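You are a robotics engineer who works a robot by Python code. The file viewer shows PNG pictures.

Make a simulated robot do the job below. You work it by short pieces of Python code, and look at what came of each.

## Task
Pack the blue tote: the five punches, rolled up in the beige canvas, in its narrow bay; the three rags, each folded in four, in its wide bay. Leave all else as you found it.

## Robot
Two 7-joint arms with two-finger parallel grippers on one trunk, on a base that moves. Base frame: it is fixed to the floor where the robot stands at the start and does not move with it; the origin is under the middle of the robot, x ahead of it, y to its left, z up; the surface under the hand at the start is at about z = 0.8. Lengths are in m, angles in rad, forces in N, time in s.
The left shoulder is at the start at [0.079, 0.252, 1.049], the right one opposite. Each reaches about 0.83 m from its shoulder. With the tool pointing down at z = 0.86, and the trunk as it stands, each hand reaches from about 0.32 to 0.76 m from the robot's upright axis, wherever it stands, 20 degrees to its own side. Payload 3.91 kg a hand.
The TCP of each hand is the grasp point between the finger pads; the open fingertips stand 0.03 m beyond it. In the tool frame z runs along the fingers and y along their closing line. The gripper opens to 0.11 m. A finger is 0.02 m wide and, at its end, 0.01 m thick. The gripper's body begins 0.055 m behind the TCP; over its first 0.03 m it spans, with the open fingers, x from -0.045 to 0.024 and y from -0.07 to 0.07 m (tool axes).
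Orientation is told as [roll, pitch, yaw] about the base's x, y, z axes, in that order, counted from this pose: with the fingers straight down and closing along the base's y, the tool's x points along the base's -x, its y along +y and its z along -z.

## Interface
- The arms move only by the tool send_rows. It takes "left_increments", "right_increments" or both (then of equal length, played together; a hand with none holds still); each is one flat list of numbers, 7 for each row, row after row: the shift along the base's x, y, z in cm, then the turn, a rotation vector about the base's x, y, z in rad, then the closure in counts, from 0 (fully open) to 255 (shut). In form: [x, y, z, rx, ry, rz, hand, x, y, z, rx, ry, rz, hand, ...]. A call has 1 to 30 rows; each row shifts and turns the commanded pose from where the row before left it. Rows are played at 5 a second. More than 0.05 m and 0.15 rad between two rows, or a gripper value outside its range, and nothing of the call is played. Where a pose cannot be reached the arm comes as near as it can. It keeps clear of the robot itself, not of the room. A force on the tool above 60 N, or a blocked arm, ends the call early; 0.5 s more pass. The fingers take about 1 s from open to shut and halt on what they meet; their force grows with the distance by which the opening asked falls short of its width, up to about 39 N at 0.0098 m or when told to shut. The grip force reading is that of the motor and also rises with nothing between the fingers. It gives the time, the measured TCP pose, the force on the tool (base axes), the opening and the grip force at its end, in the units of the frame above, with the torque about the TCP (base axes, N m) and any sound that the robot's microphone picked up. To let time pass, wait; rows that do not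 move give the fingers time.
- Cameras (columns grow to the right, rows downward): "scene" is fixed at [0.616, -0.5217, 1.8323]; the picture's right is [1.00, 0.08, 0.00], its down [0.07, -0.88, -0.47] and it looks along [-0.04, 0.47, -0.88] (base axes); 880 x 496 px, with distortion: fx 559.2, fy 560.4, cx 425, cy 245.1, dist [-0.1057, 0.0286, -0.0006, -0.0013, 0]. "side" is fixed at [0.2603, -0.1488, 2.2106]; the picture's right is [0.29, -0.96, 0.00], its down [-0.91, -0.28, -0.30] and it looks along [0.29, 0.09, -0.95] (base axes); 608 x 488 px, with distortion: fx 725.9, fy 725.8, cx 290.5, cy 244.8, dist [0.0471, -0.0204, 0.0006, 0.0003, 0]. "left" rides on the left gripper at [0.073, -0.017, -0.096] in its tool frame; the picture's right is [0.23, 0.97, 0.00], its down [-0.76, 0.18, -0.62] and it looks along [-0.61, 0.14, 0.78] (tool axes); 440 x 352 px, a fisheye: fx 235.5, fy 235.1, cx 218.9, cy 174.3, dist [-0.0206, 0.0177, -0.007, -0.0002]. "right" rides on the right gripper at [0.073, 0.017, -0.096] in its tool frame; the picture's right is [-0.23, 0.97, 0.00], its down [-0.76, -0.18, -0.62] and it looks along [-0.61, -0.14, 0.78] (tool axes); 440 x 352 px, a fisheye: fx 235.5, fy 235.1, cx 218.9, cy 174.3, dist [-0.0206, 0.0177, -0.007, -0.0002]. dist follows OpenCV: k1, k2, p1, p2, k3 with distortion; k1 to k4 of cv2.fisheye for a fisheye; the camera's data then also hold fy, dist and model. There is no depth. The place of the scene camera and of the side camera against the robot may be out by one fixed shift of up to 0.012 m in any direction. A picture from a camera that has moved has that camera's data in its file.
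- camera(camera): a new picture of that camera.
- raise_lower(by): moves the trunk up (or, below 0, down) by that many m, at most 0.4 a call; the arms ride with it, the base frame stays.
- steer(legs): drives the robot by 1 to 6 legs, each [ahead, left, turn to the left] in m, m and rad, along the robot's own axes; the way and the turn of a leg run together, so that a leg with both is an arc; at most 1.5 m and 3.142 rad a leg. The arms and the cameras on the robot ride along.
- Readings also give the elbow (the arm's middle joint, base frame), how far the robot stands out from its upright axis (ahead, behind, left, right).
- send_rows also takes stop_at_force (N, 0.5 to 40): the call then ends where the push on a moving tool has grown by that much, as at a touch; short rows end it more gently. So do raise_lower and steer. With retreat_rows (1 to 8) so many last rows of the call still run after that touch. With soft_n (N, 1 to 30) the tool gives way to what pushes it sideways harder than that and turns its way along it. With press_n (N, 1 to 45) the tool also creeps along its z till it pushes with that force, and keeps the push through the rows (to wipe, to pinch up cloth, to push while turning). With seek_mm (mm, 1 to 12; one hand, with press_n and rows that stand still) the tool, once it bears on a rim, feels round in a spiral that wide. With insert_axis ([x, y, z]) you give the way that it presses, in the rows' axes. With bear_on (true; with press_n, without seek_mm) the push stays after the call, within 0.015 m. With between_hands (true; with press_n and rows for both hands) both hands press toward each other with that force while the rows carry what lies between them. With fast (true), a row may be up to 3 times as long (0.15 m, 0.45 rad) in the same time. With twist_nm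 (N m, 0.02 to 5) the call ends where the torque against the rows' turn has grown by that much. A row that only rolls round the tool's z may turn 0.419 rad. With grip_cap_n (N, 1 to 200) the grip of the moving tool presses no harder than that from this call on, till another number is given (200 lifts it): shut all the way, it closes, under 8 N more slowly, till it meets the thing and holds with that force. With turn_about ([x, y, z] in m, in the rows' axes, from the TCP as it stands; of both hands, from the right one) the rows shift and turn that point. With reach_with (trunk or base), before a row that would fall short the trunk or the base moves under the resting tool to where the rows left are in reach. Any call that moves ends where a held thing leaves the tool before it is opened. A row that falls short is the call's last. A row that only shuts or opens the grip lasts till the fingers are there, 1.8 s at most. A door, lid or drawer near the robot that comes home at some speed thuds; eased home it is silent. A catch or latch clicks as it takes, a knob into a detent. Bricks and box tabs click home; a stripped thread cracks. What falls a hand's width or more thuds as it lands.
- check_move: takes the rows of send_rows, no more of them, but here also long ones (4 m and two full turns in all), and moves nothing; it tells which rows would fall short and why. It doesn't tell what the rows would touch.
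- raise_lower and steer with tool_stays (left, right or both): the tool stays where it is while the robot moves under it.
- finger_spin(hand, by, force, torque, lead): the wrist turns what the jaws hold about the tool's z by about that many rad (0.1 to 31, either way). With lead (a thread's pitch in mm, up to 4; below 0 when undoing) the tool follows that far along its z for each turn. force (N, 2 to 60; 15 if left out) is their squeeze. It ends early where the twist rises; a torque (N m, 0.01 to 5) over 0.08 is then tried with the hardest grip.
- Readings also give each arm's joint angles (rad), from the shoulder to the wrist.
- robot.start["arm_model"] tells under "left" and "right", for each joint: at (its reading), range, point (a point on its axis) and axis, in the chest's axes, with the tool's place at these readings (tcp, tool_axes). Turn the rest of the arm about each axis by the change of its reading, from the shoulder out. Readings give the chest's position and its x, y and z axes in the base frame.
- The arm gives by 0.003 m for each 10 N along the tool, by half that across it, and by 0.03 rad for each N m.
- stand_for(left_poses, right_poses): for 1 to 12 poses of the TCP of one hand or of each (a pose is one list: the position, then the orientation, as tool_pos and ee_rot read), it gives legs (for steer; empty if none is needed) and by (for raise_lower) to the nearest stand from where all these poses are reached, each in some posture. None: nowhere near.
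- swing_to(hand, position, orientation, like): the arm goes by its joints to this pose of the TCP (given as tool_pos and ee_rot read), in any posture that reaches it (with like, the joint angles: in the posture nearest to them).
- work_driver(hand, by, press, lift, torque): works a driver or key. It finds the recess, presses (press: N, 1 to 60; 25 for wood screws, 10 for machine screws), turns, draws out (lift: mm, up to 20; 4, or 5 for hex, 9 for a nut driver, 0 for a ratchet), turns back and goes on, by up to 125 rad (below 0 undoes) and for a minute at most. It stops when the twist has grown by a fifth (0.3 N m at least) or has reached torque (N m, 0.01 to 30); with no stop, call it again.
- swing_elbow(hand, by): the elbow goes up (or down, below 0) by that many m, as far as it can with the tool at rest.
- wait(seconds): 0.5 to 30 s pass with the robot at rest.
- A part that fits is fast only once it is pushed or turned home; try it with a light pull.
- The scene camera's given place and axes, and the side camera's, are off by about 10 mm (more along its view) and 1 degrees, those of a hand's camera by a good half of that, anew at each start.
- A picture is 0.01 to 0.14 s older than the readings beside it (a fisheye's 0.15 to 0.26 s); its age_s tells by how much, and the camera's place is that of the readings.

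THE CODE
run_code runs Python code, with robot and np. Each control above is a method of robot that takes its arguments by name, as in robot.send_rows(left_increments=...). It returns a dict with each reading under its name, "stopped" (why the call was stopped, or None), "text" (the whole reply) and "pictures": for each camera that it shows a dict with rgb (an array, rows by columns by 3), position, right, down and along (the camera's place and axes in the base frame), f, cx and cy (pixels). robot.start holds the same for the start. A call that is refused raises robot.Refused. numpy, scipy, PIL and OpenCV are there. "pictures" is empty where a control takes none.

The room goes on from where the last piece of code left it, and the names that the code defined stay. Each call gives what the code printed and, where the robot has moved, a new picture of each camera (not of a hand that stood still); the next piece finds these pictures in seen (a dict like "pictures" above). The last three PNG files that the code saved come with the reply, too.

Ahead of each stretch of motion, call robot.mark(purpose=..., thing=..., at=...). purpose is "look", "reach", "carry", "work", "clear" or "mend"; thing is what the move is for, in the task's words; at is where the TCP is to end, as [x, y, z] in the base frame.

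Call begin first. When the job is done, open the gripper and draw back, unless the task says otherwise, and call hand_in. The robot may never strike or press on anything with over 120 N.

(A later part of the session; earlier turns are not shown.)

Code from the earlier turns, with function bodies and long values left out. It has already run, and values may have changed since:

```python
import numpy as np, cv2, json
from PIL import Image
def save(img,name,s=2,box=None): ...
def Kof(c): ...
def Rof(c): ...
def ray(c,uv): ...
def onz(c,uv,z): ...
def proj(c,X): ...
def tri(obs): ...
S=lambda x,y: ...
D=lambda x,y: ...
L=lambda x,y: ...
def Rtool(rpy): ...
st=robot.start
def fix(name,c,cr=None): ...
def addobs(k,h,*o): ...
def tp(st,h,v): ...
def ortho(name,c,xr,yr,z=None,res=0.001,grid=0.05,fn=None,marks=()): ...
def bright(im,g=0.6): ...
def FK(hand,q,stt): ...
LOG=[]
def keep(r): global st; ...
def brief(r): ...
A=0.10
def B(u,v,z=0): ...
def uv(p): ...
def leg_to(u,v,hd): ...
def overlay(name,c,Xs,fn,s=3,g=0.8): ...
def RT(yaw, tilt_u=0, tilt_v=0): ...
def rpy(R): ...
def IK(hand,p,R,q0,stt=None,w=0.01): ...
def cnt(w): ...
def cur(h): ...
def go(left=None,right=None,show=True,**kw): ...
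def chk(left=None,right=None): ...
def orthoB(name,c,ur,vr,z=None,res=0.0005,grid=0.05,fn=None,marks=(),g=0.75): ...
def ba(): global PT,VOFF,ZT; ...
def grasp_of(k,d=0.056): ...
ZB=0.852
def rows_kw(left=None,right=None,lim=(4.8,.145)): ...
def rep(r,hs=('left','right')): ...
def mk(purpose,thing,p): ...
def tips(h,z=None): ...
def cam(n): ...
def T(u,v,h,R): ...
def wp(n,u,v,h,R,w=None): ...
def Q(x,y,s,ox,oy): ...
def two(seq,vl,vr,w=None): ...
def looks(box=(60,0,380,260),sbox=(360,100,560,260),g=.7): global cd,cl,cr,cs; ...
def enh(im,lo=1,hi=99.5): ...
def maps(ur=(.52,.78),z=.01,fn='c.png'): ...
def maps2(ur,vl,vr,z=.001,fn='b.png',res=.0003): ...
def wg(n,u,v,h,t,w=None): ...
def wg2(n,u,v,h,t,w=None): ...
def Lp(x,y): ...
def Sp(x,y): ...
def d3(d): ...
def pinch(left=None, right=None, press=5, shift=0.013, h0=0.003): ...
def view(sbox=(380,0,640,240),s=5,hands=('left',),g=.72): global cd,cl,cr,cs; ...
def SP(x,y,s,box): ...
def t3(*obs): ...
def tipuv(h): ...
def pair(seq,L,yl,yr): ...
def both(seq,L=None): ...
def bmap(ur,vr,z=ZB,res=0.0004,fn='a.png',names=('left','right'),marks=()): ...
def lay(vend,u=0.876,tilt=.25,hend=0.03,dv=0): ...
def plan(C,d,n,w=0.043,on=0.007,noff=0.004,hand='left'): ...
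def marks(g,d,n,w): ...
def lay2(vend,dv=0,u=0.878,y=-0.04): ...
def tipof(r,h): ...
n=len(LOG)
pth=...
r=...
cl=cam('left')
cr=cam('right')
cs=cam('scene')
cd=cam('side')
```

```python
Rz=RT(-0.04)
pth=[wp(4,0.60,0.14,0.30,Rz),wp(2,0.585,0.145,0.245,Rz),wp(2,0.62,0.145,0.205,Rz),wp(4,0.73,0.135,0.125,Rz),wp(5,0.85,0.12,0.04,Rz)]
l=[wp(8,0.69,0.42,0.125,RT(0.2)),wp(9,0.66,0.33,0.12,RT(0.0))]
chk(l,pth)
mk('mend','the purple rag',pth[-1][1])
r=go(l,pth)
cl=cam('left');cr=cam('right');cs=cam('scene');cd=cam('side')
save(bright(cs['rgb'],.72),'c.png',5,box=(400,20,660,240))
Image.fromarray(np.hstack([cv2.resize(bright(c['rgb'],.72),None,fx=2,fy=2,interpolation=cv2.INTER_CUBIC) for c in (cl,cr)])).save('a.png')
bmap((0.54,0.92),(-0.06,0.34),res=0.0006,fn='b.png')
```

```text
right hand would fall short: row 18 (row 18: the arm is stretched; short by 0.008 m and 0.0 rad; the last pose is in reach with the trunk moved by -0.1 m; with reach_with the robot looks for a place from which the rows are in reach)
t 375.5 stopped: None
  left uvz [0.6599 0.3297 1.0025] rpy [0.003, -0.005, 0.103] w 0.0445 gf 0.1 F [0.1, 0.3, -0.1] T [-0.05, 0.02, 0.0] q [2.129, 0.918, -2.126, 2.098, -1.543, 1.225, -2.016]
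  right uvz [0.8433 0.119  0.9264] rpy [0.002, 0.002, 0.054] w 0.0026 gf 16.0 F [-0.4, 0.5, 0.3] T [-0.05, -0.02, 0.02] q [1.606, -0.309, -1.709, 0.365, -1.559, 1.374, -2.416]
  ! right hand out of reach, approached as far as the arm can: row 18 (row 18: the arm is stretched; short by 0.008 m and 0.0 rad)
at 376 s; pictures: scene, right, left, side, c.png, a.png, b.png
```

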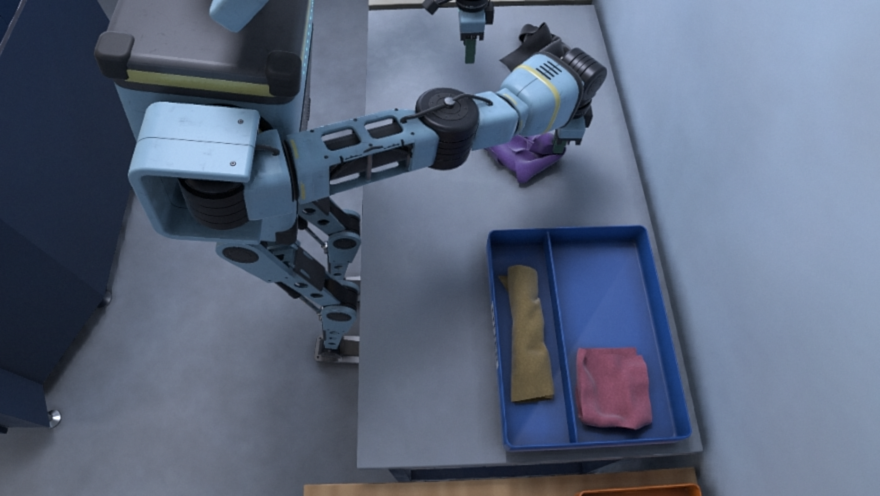

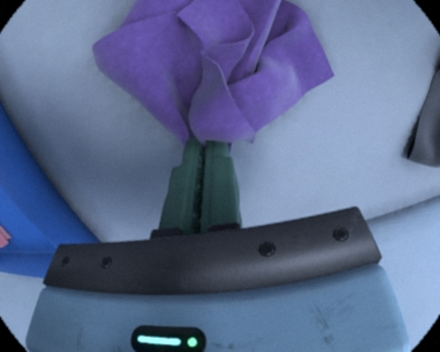

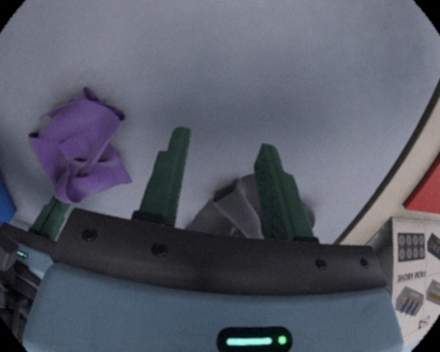

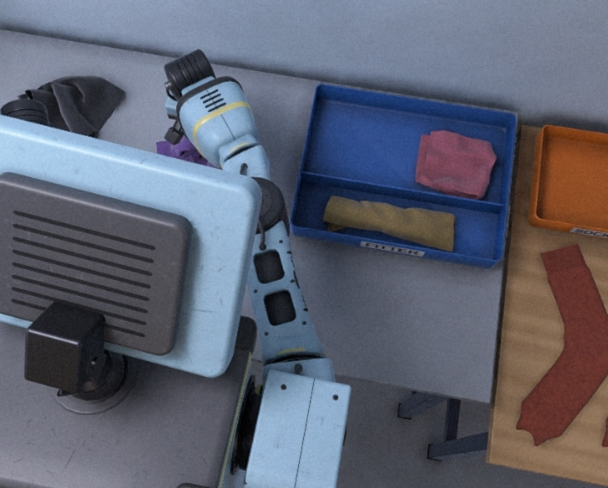

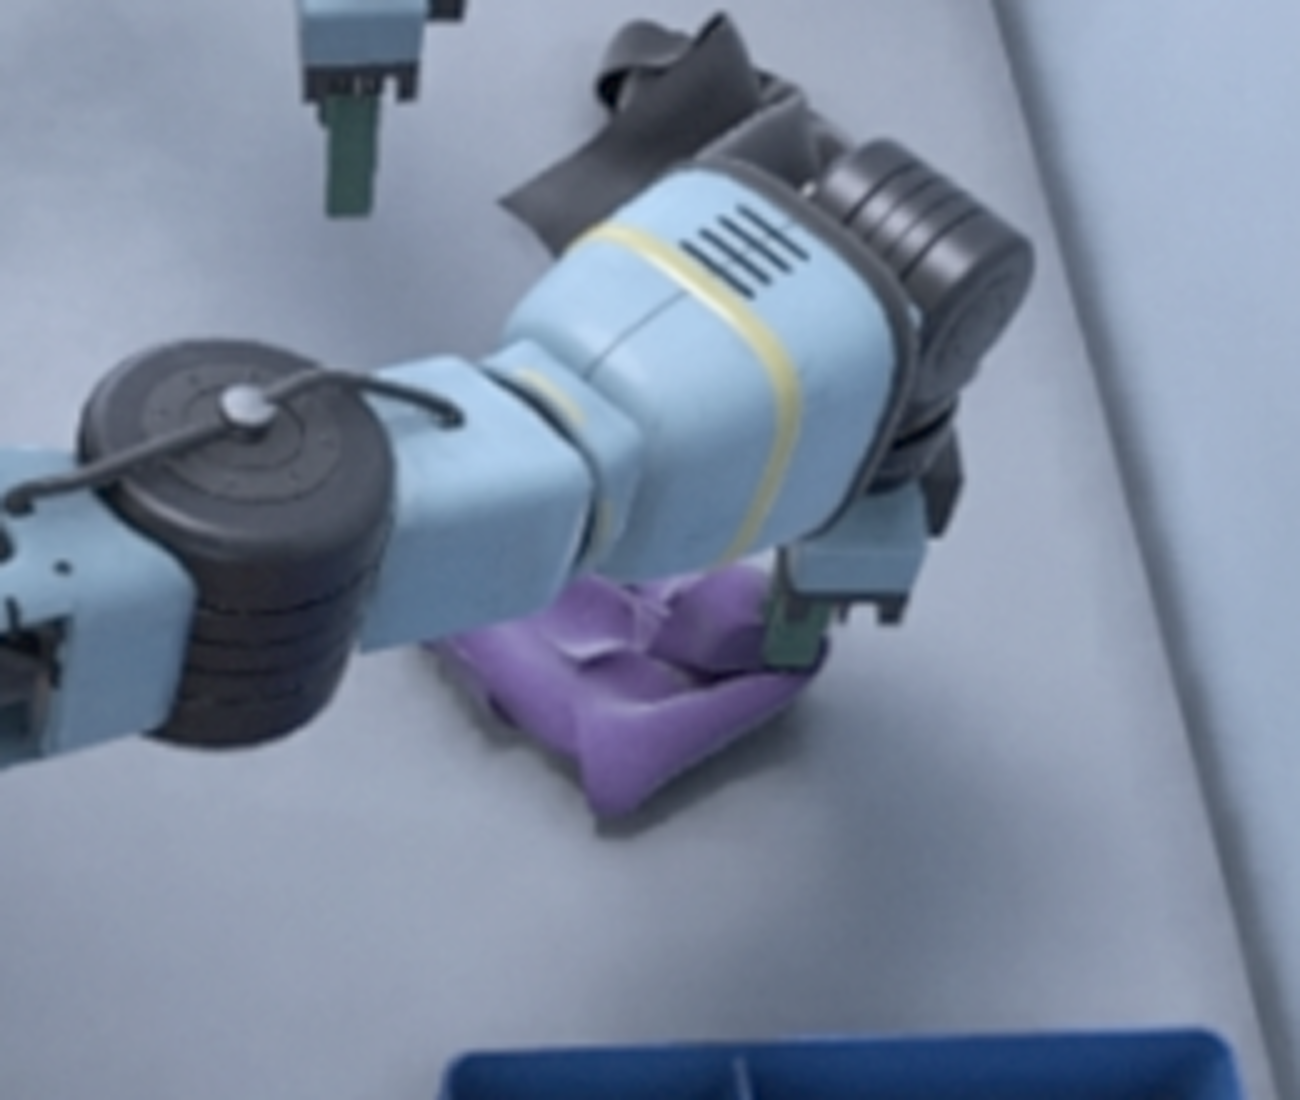

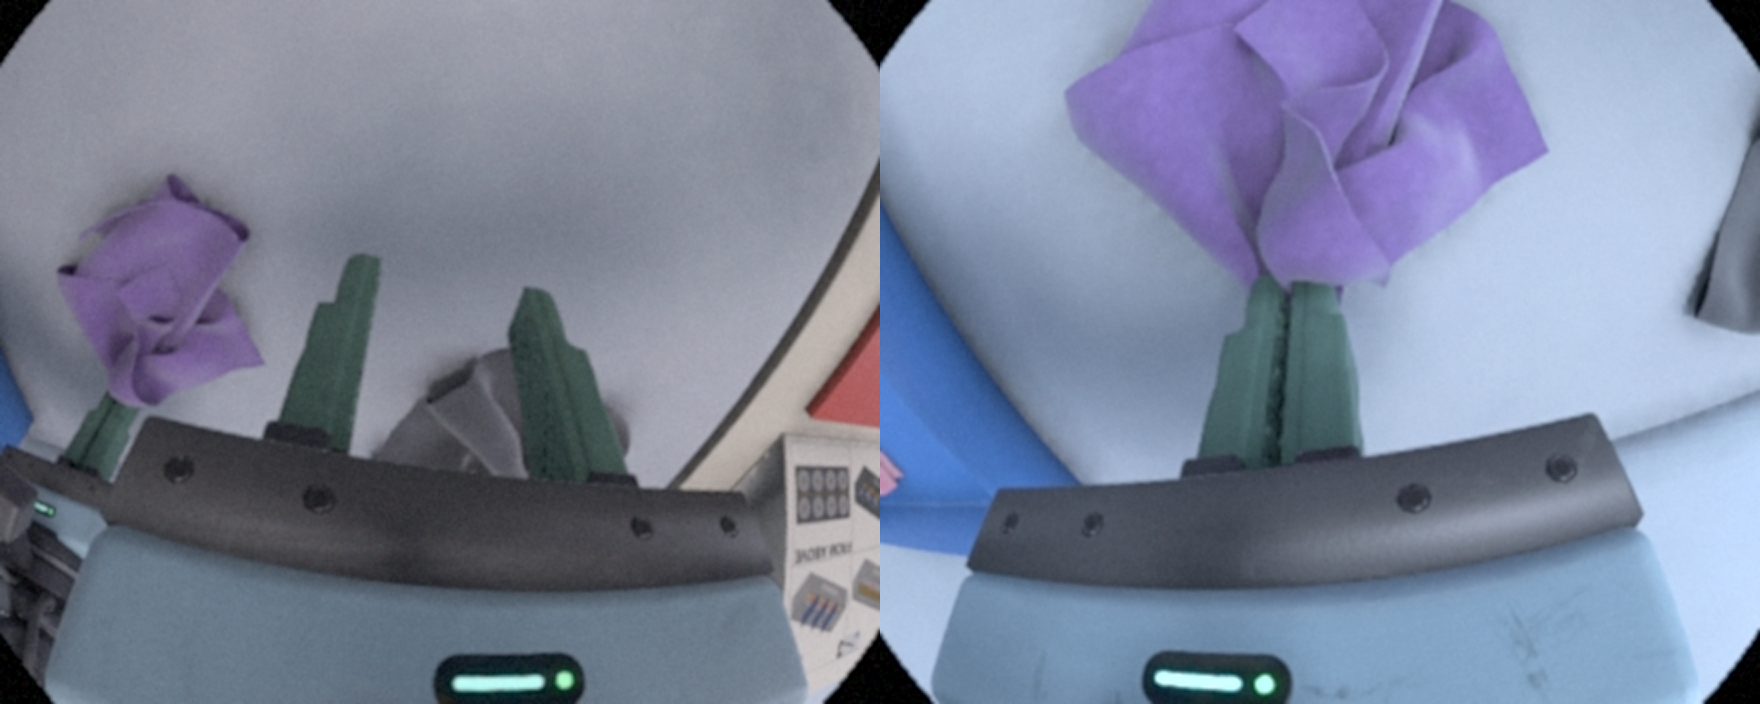

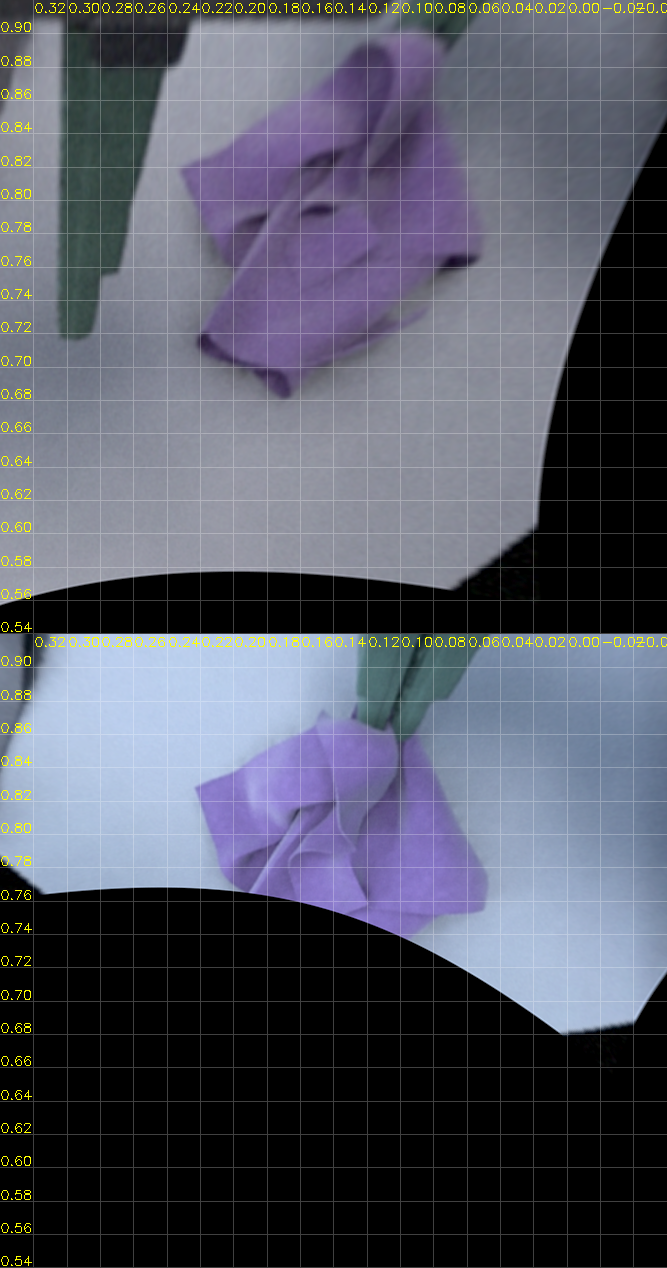

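```python
print(t3(('left',cl,SP(263,364,2,(0,0))),('right',cr,SP(1548-880,151,2,(0,0)))))
print(t3(('left',cl,SP(119,293,2,(0,0))),('right',cr,SP(1236-880,30,2,(0,0)))))
print(t3(('scene',cs,SP(582,662,5,(400,20))),('right',cr,SP(1236-880,30,2,(0,0)))))
save(bright(cl['rgb'],.62),'a.png',8,box=(15,75,150,215))
save(bright(cr['rgb'],.8),'b.png',5,box=(80,0,350,160))
save(bright(cd['rgb'],.7),'c.png',12,box=(140,120,225,180))
```

```text
(array([0.8313, 0.2277, 0.8402]), np.float64(0.8))
(array([0.7621, 0.125 , 0.8687]), np.float64(4.5))
(array([0.7582, 0.1253, 0.8805]), np.float64(4.9))
at 376 s; pictures: a.png, b.png, c.png
```

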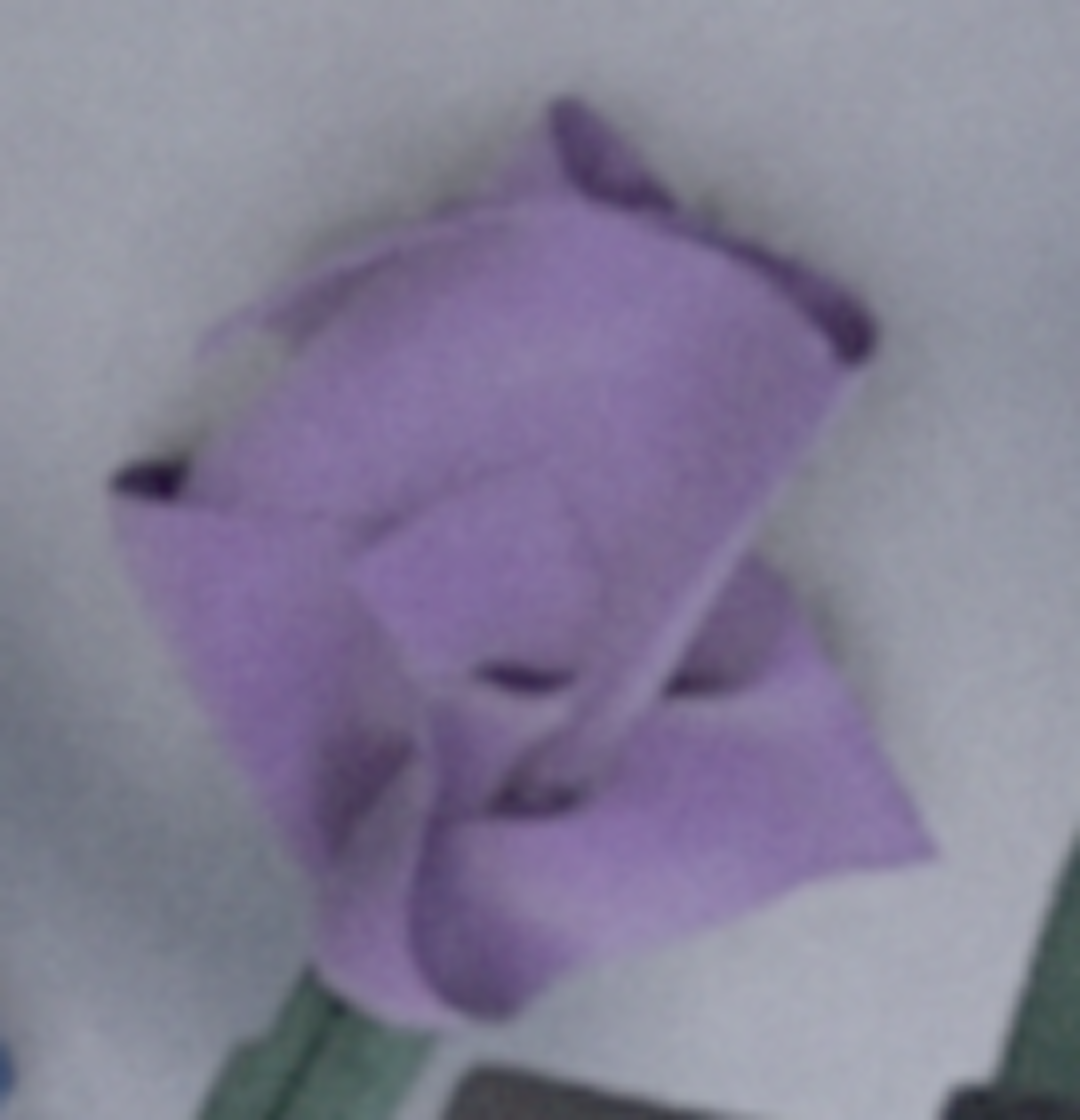

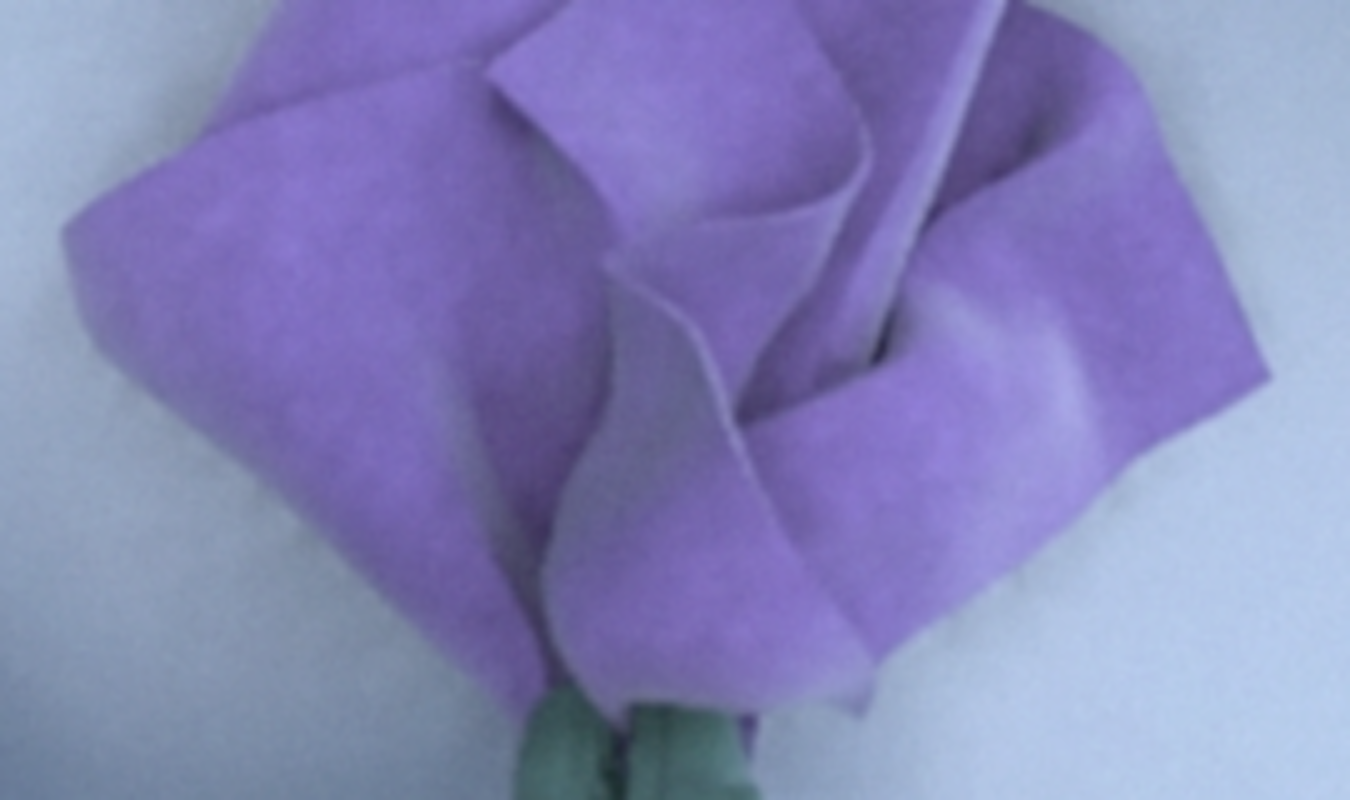

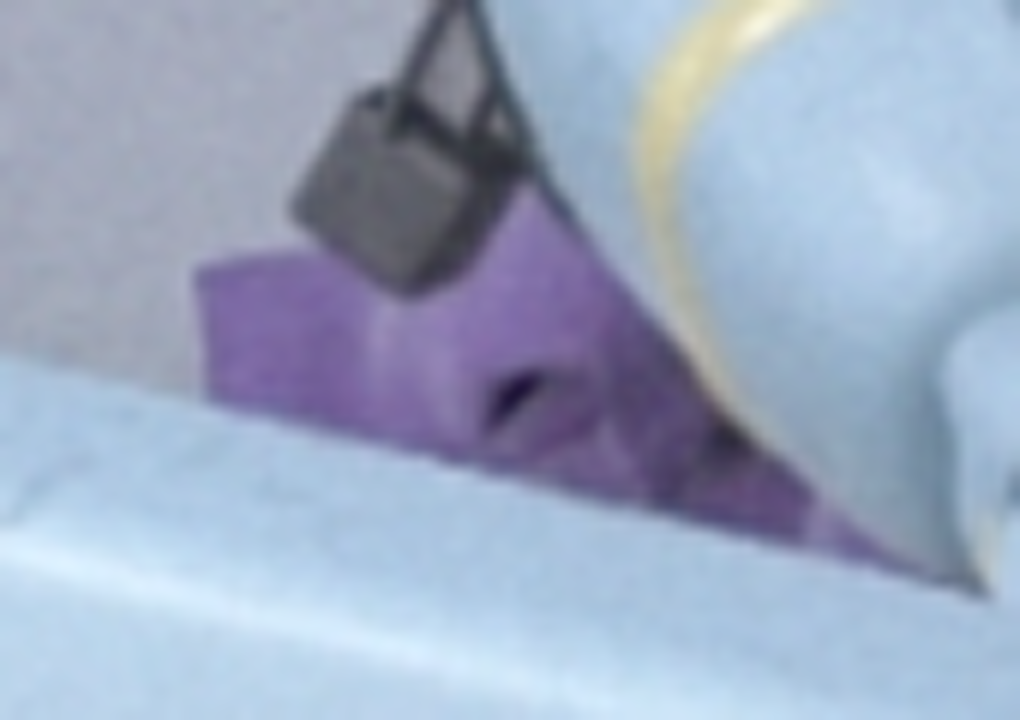

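```python
c=fix('left',cl)
P1c=uv(onz(c,SP(940,855,8,(15,75)),ZB))[:2]; Pb=uv(onz(c,SP(640,950,8,(15,75)),ZB+0.004))[:2]
gP,RP,dP,nP,yP=plan(P1c,Pb-P1c,(-1,0)); print(P1c,Pb,gP,dP,yP)
p=tipuv('right')
mk('clear','the purple rag',T(0.72,-0.01,0.12,RT(-0.2)))
r=go(right=[wp(3,p[0]-.002,p[1],p[2],Rz,0.03),wp(3,0.825,0.10,0.10,Rz,0.043)],show=False,grip_cap_n=200)
mk('reach','the purple rag',T(*gP,0.003,RP))
l=[wp(3,0.72,0.31,0.11,RT(yP*.4)),wp(5,*gP,0.045,RP,0.043)]
r_=[wp(4,0.77,0.03,0.12,RT(-0.15)),wp(4,0.72,-0.01,0.12,RT(-0.2))]
chk(l,r_)
r=go(l,r_)
cl=cam('left');cr=cam('right');cs=cam('scene');cd=cam('side')
save(np.vstack([bright(cl['rgb'],.7)[:230],bright(cr['rgb'],.7)[:230]]),'a.png',2.6)
orthoB('left',cl,(0.74,0.90),(0.12,0.30),z=ZB,res=0.0002,grid=0.02,fn='b.png',marks=marks(gP,dP,nP,.043),g=.65);
```

```text
[0.818  0.2324] [0.8553 0.1673] [0.8287 0.2057] [ 0.4971 -0.8677] 0.5202931808945007
every row is in reach
t 379.7 stopped: None
  left uvz [0.8287 0.2062 0.9266] rpy [-0.003, 0.005, 0.617] w 0.0445 gf 0.0 F [0.1, 0.4, -0.4] T [-0.05, 0.01, 0.01] q [1.826, 0.293, -2.039, 1.178, -1.351, 1.159, -1.791]
  right uvz [ 0.7198 -0.0085  1.0013] rpy [-0.002, -0.005, -0.103] w 0.0429 gf 0.1 F [-0.6, 0.3, -0.1] T [-0.03, -0.06, 0.02] q [1.796, 0.438, -1.707, 1.716, -1.595, 1.438, -1.662]
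at 380 s; pictures: scene, right, left, side, a.png, b.png
```

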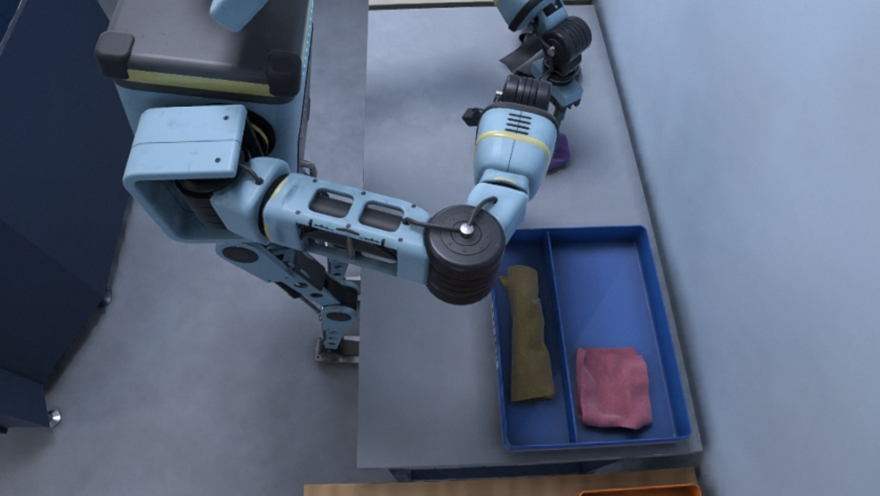

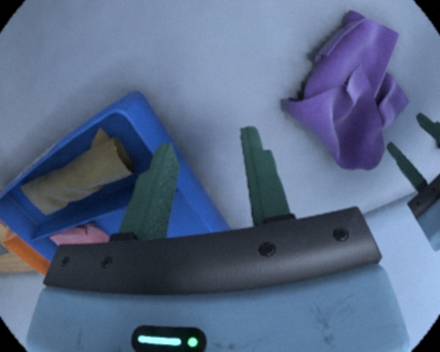

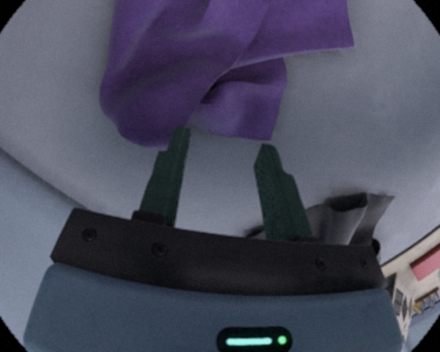

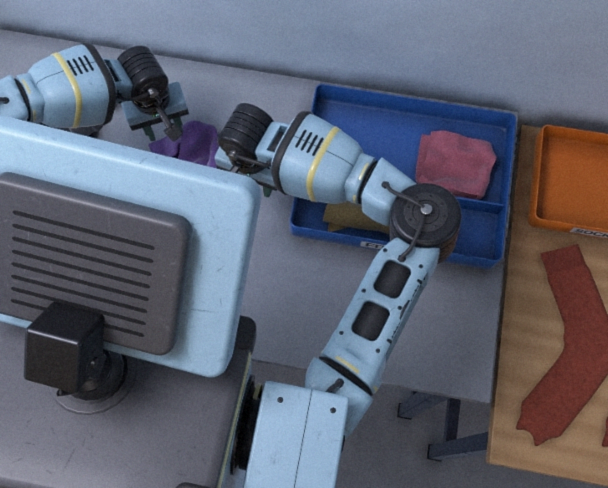

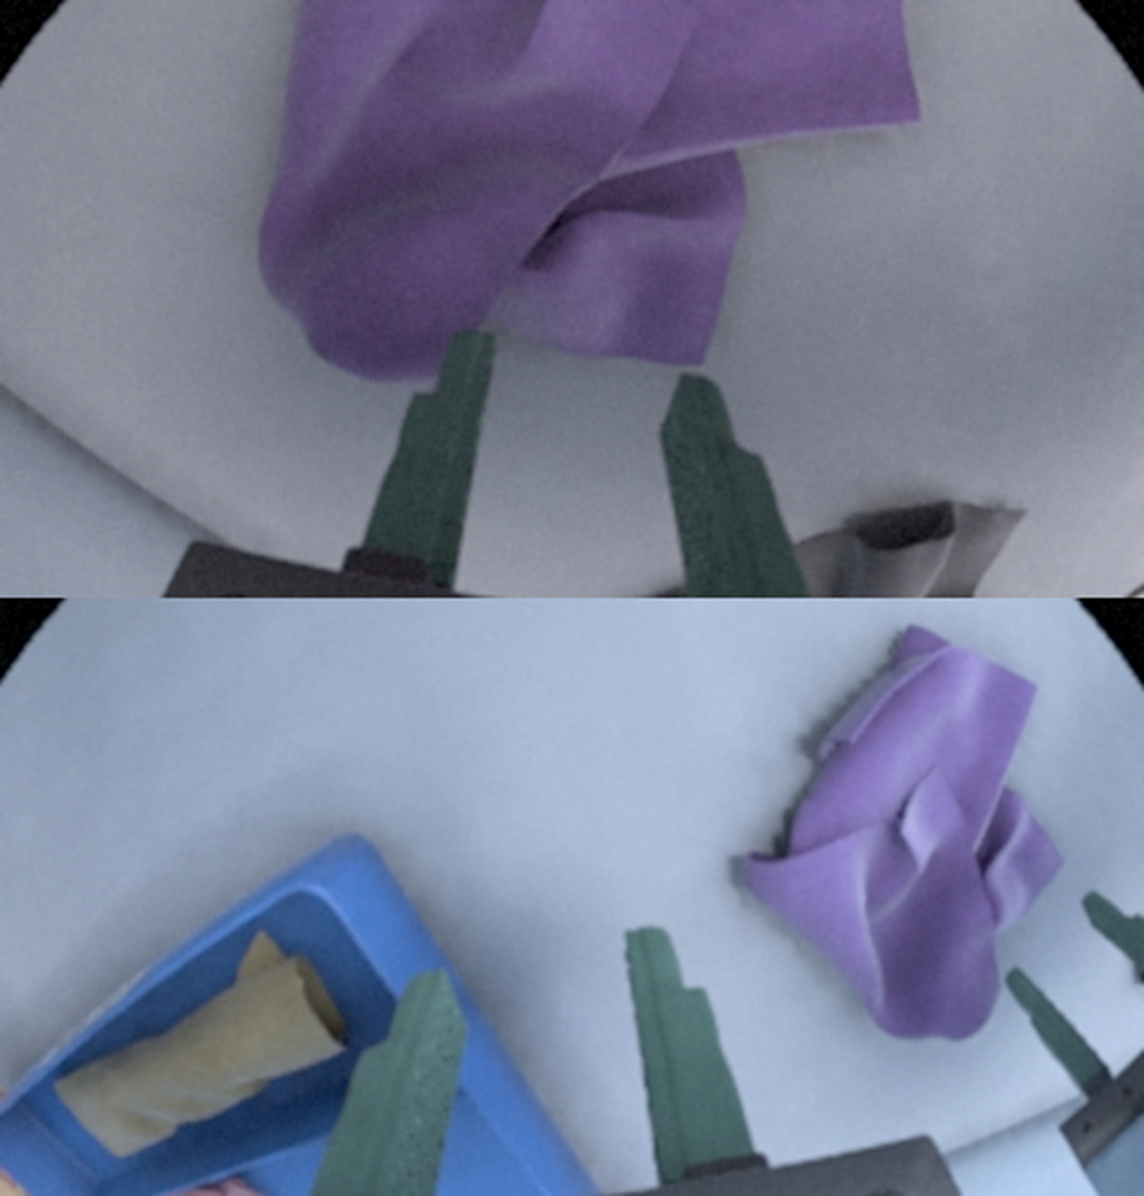

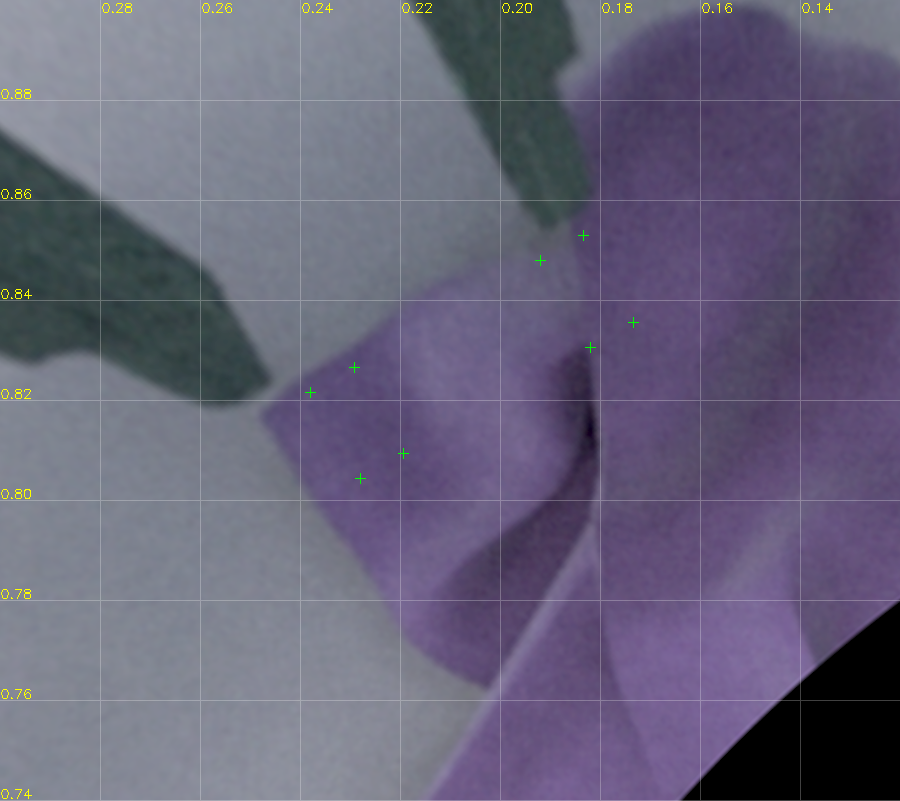

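```python
gP,RP,dP,nP,yP=plan((0.817,0.248),(0.49,-0.87),(-1,0),noff=0.005); print(gP,yP)
r=pinch(left=(gP,RP,dP),press=7,shift=0.012,h0=0.002)
save(bright(cam('left')['rgb'],.7),'b.png',3,box=(0,0,440,270))
if r['left_width']>0.001:
    mk('mend','the purple rag',T(0.75,0.24,0.24,RT(0.3)))
    p=tipuv('left')
    r=go(left=[wp(2,p[0]-.002,p[1]+.003,0.035,RP),wp(3,0.815,0.235,0.14,RP),wp(4,0.76,0.24,0.245,RT(0.3))])
cl=cam('left');cr=cam('right');cs=cam('scene');cd=cam('side')
save(np.vstack([bright(cl['rgb'],.7)[:230],bright(cr['rgb'],.7)[:260]]),'a.png',2.6)
```

```text
[0.8266 0.2207] 0.5129350139936566
t 382.1 stopped: None
  left uvz [0.8269 0.2199 0.8831] rpy [0.002, -0.005, 0.616] w 0.0437 gf 0.2 F [-1.2, 0.6, 8.5] T [0.01, 0.17, 0.0] q [1.747, 0.297, -2.059, 1.136, -1.395, 1.098, -1.812]
t 383.7 stopped: None
  left uvz [0.8333 0.2098 0.8829] rpy [-0.002, -0.008, 0.618] w 0.0073 gf 34.0 F [0.1, 1.2, 7.3] T [-0.07, 0.04, -0.01] q [1.738, 0.262, -2.049, 1.089, -1.389, 1.107, -1.82]
t 386.2 stopped: None
  left uvz [0.7592 0.2401 1.1235] rpy [-0.002, 0.005, 0.394] w 0.0031 gf 16.5 F [0.4, 0.3, -0.4] T [-0.05, 0.04, 0.01] q [2.192, 0.564, -1.902, 1.627, -1.239, 1.447, -1.857]
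at 387 s; pictures: scene, left, side, b.png, a.png
```

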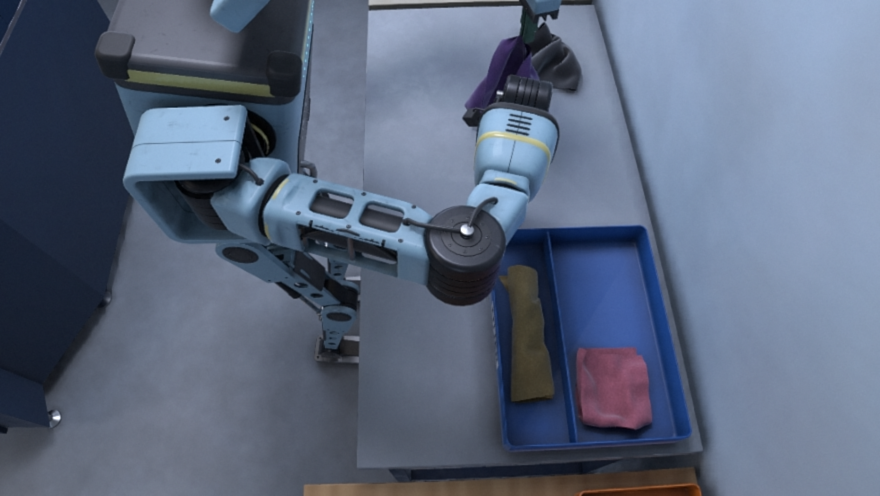

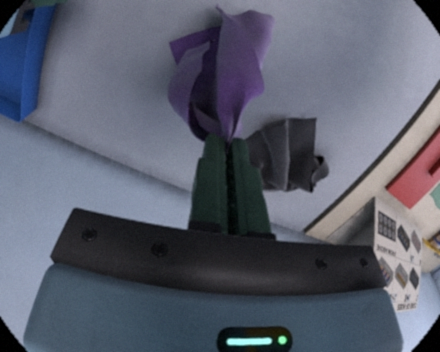

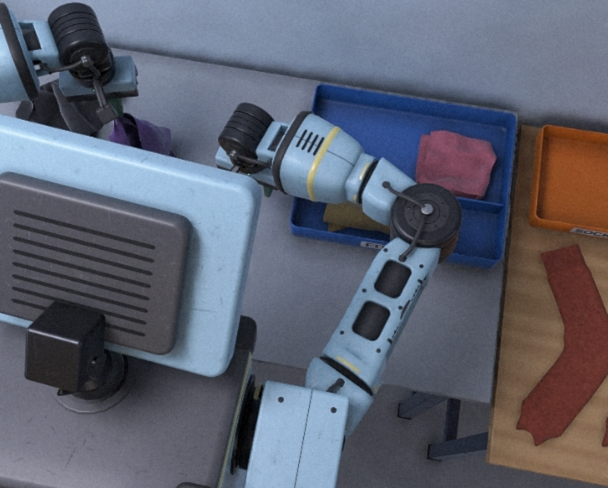

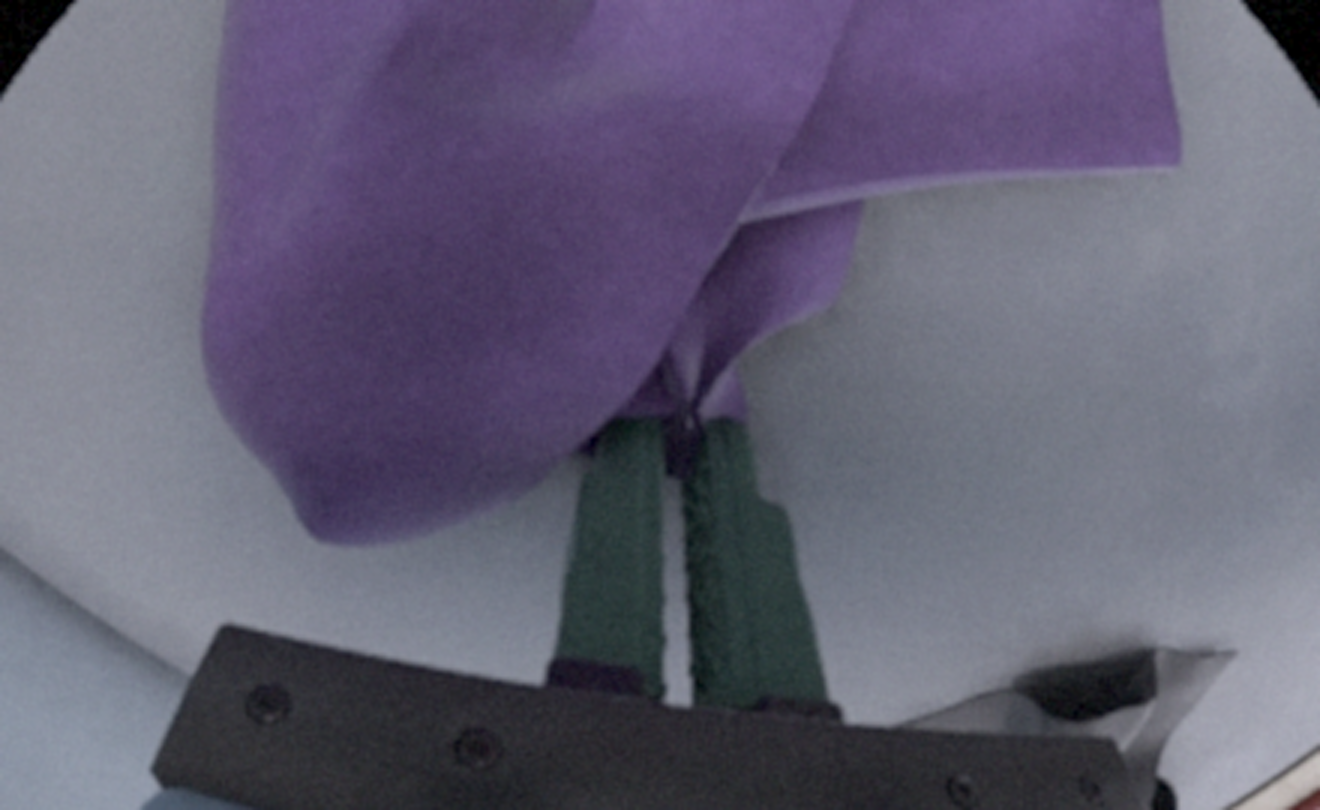

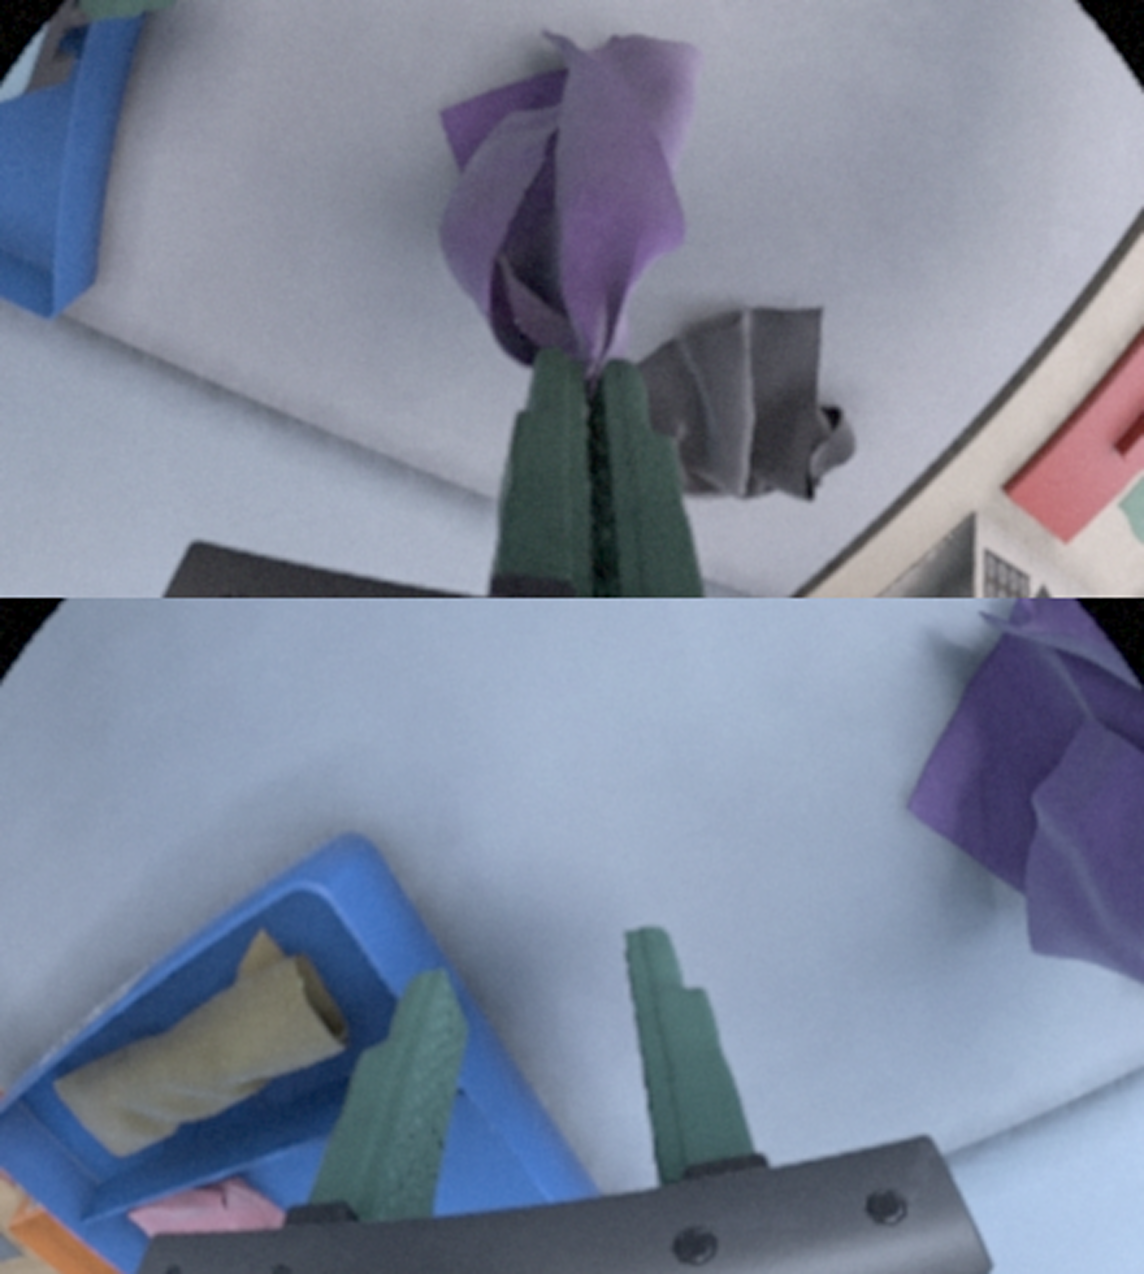

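```python
save(bright(cs['rgb'],.6),'a.png',8,box=(450,10,590,135))
save(bright(cl['rgb'],.6),'b.png',7,box=(150,0,300,165))
Image.fromarray(np.hstack([cv2.resize(bright(cd['rgb'],.6)[95:170,95:190],None,fx=9,fy=9,interpolation=cv2.INTER_CUBIC),cv2.resize(bright(cr['rgb'],.6)[0:225,320:440],None,fx=3,fy=3,interpolation=cv2.INTER_CUBIC)])).save('c.png')
print(t3(('left',cl,SP(443,110,2.6,(0,0))),('right',cr,SP(908,803-598,2.6,(0,0)))))
print(t3(('left',cl,SP(545,33,2.6,(0,0))),('right',cr,SP(980,615-598,2.6,(0,0)))))
```

```text
(array([0.7635, 0.1482, 0.842 ]), np.float64(1.9))
(array([0.6861, 0.1835, 0.8779]), np.float64(4.9))
at 387 s; pictures: a.png, b.png, c.png
```

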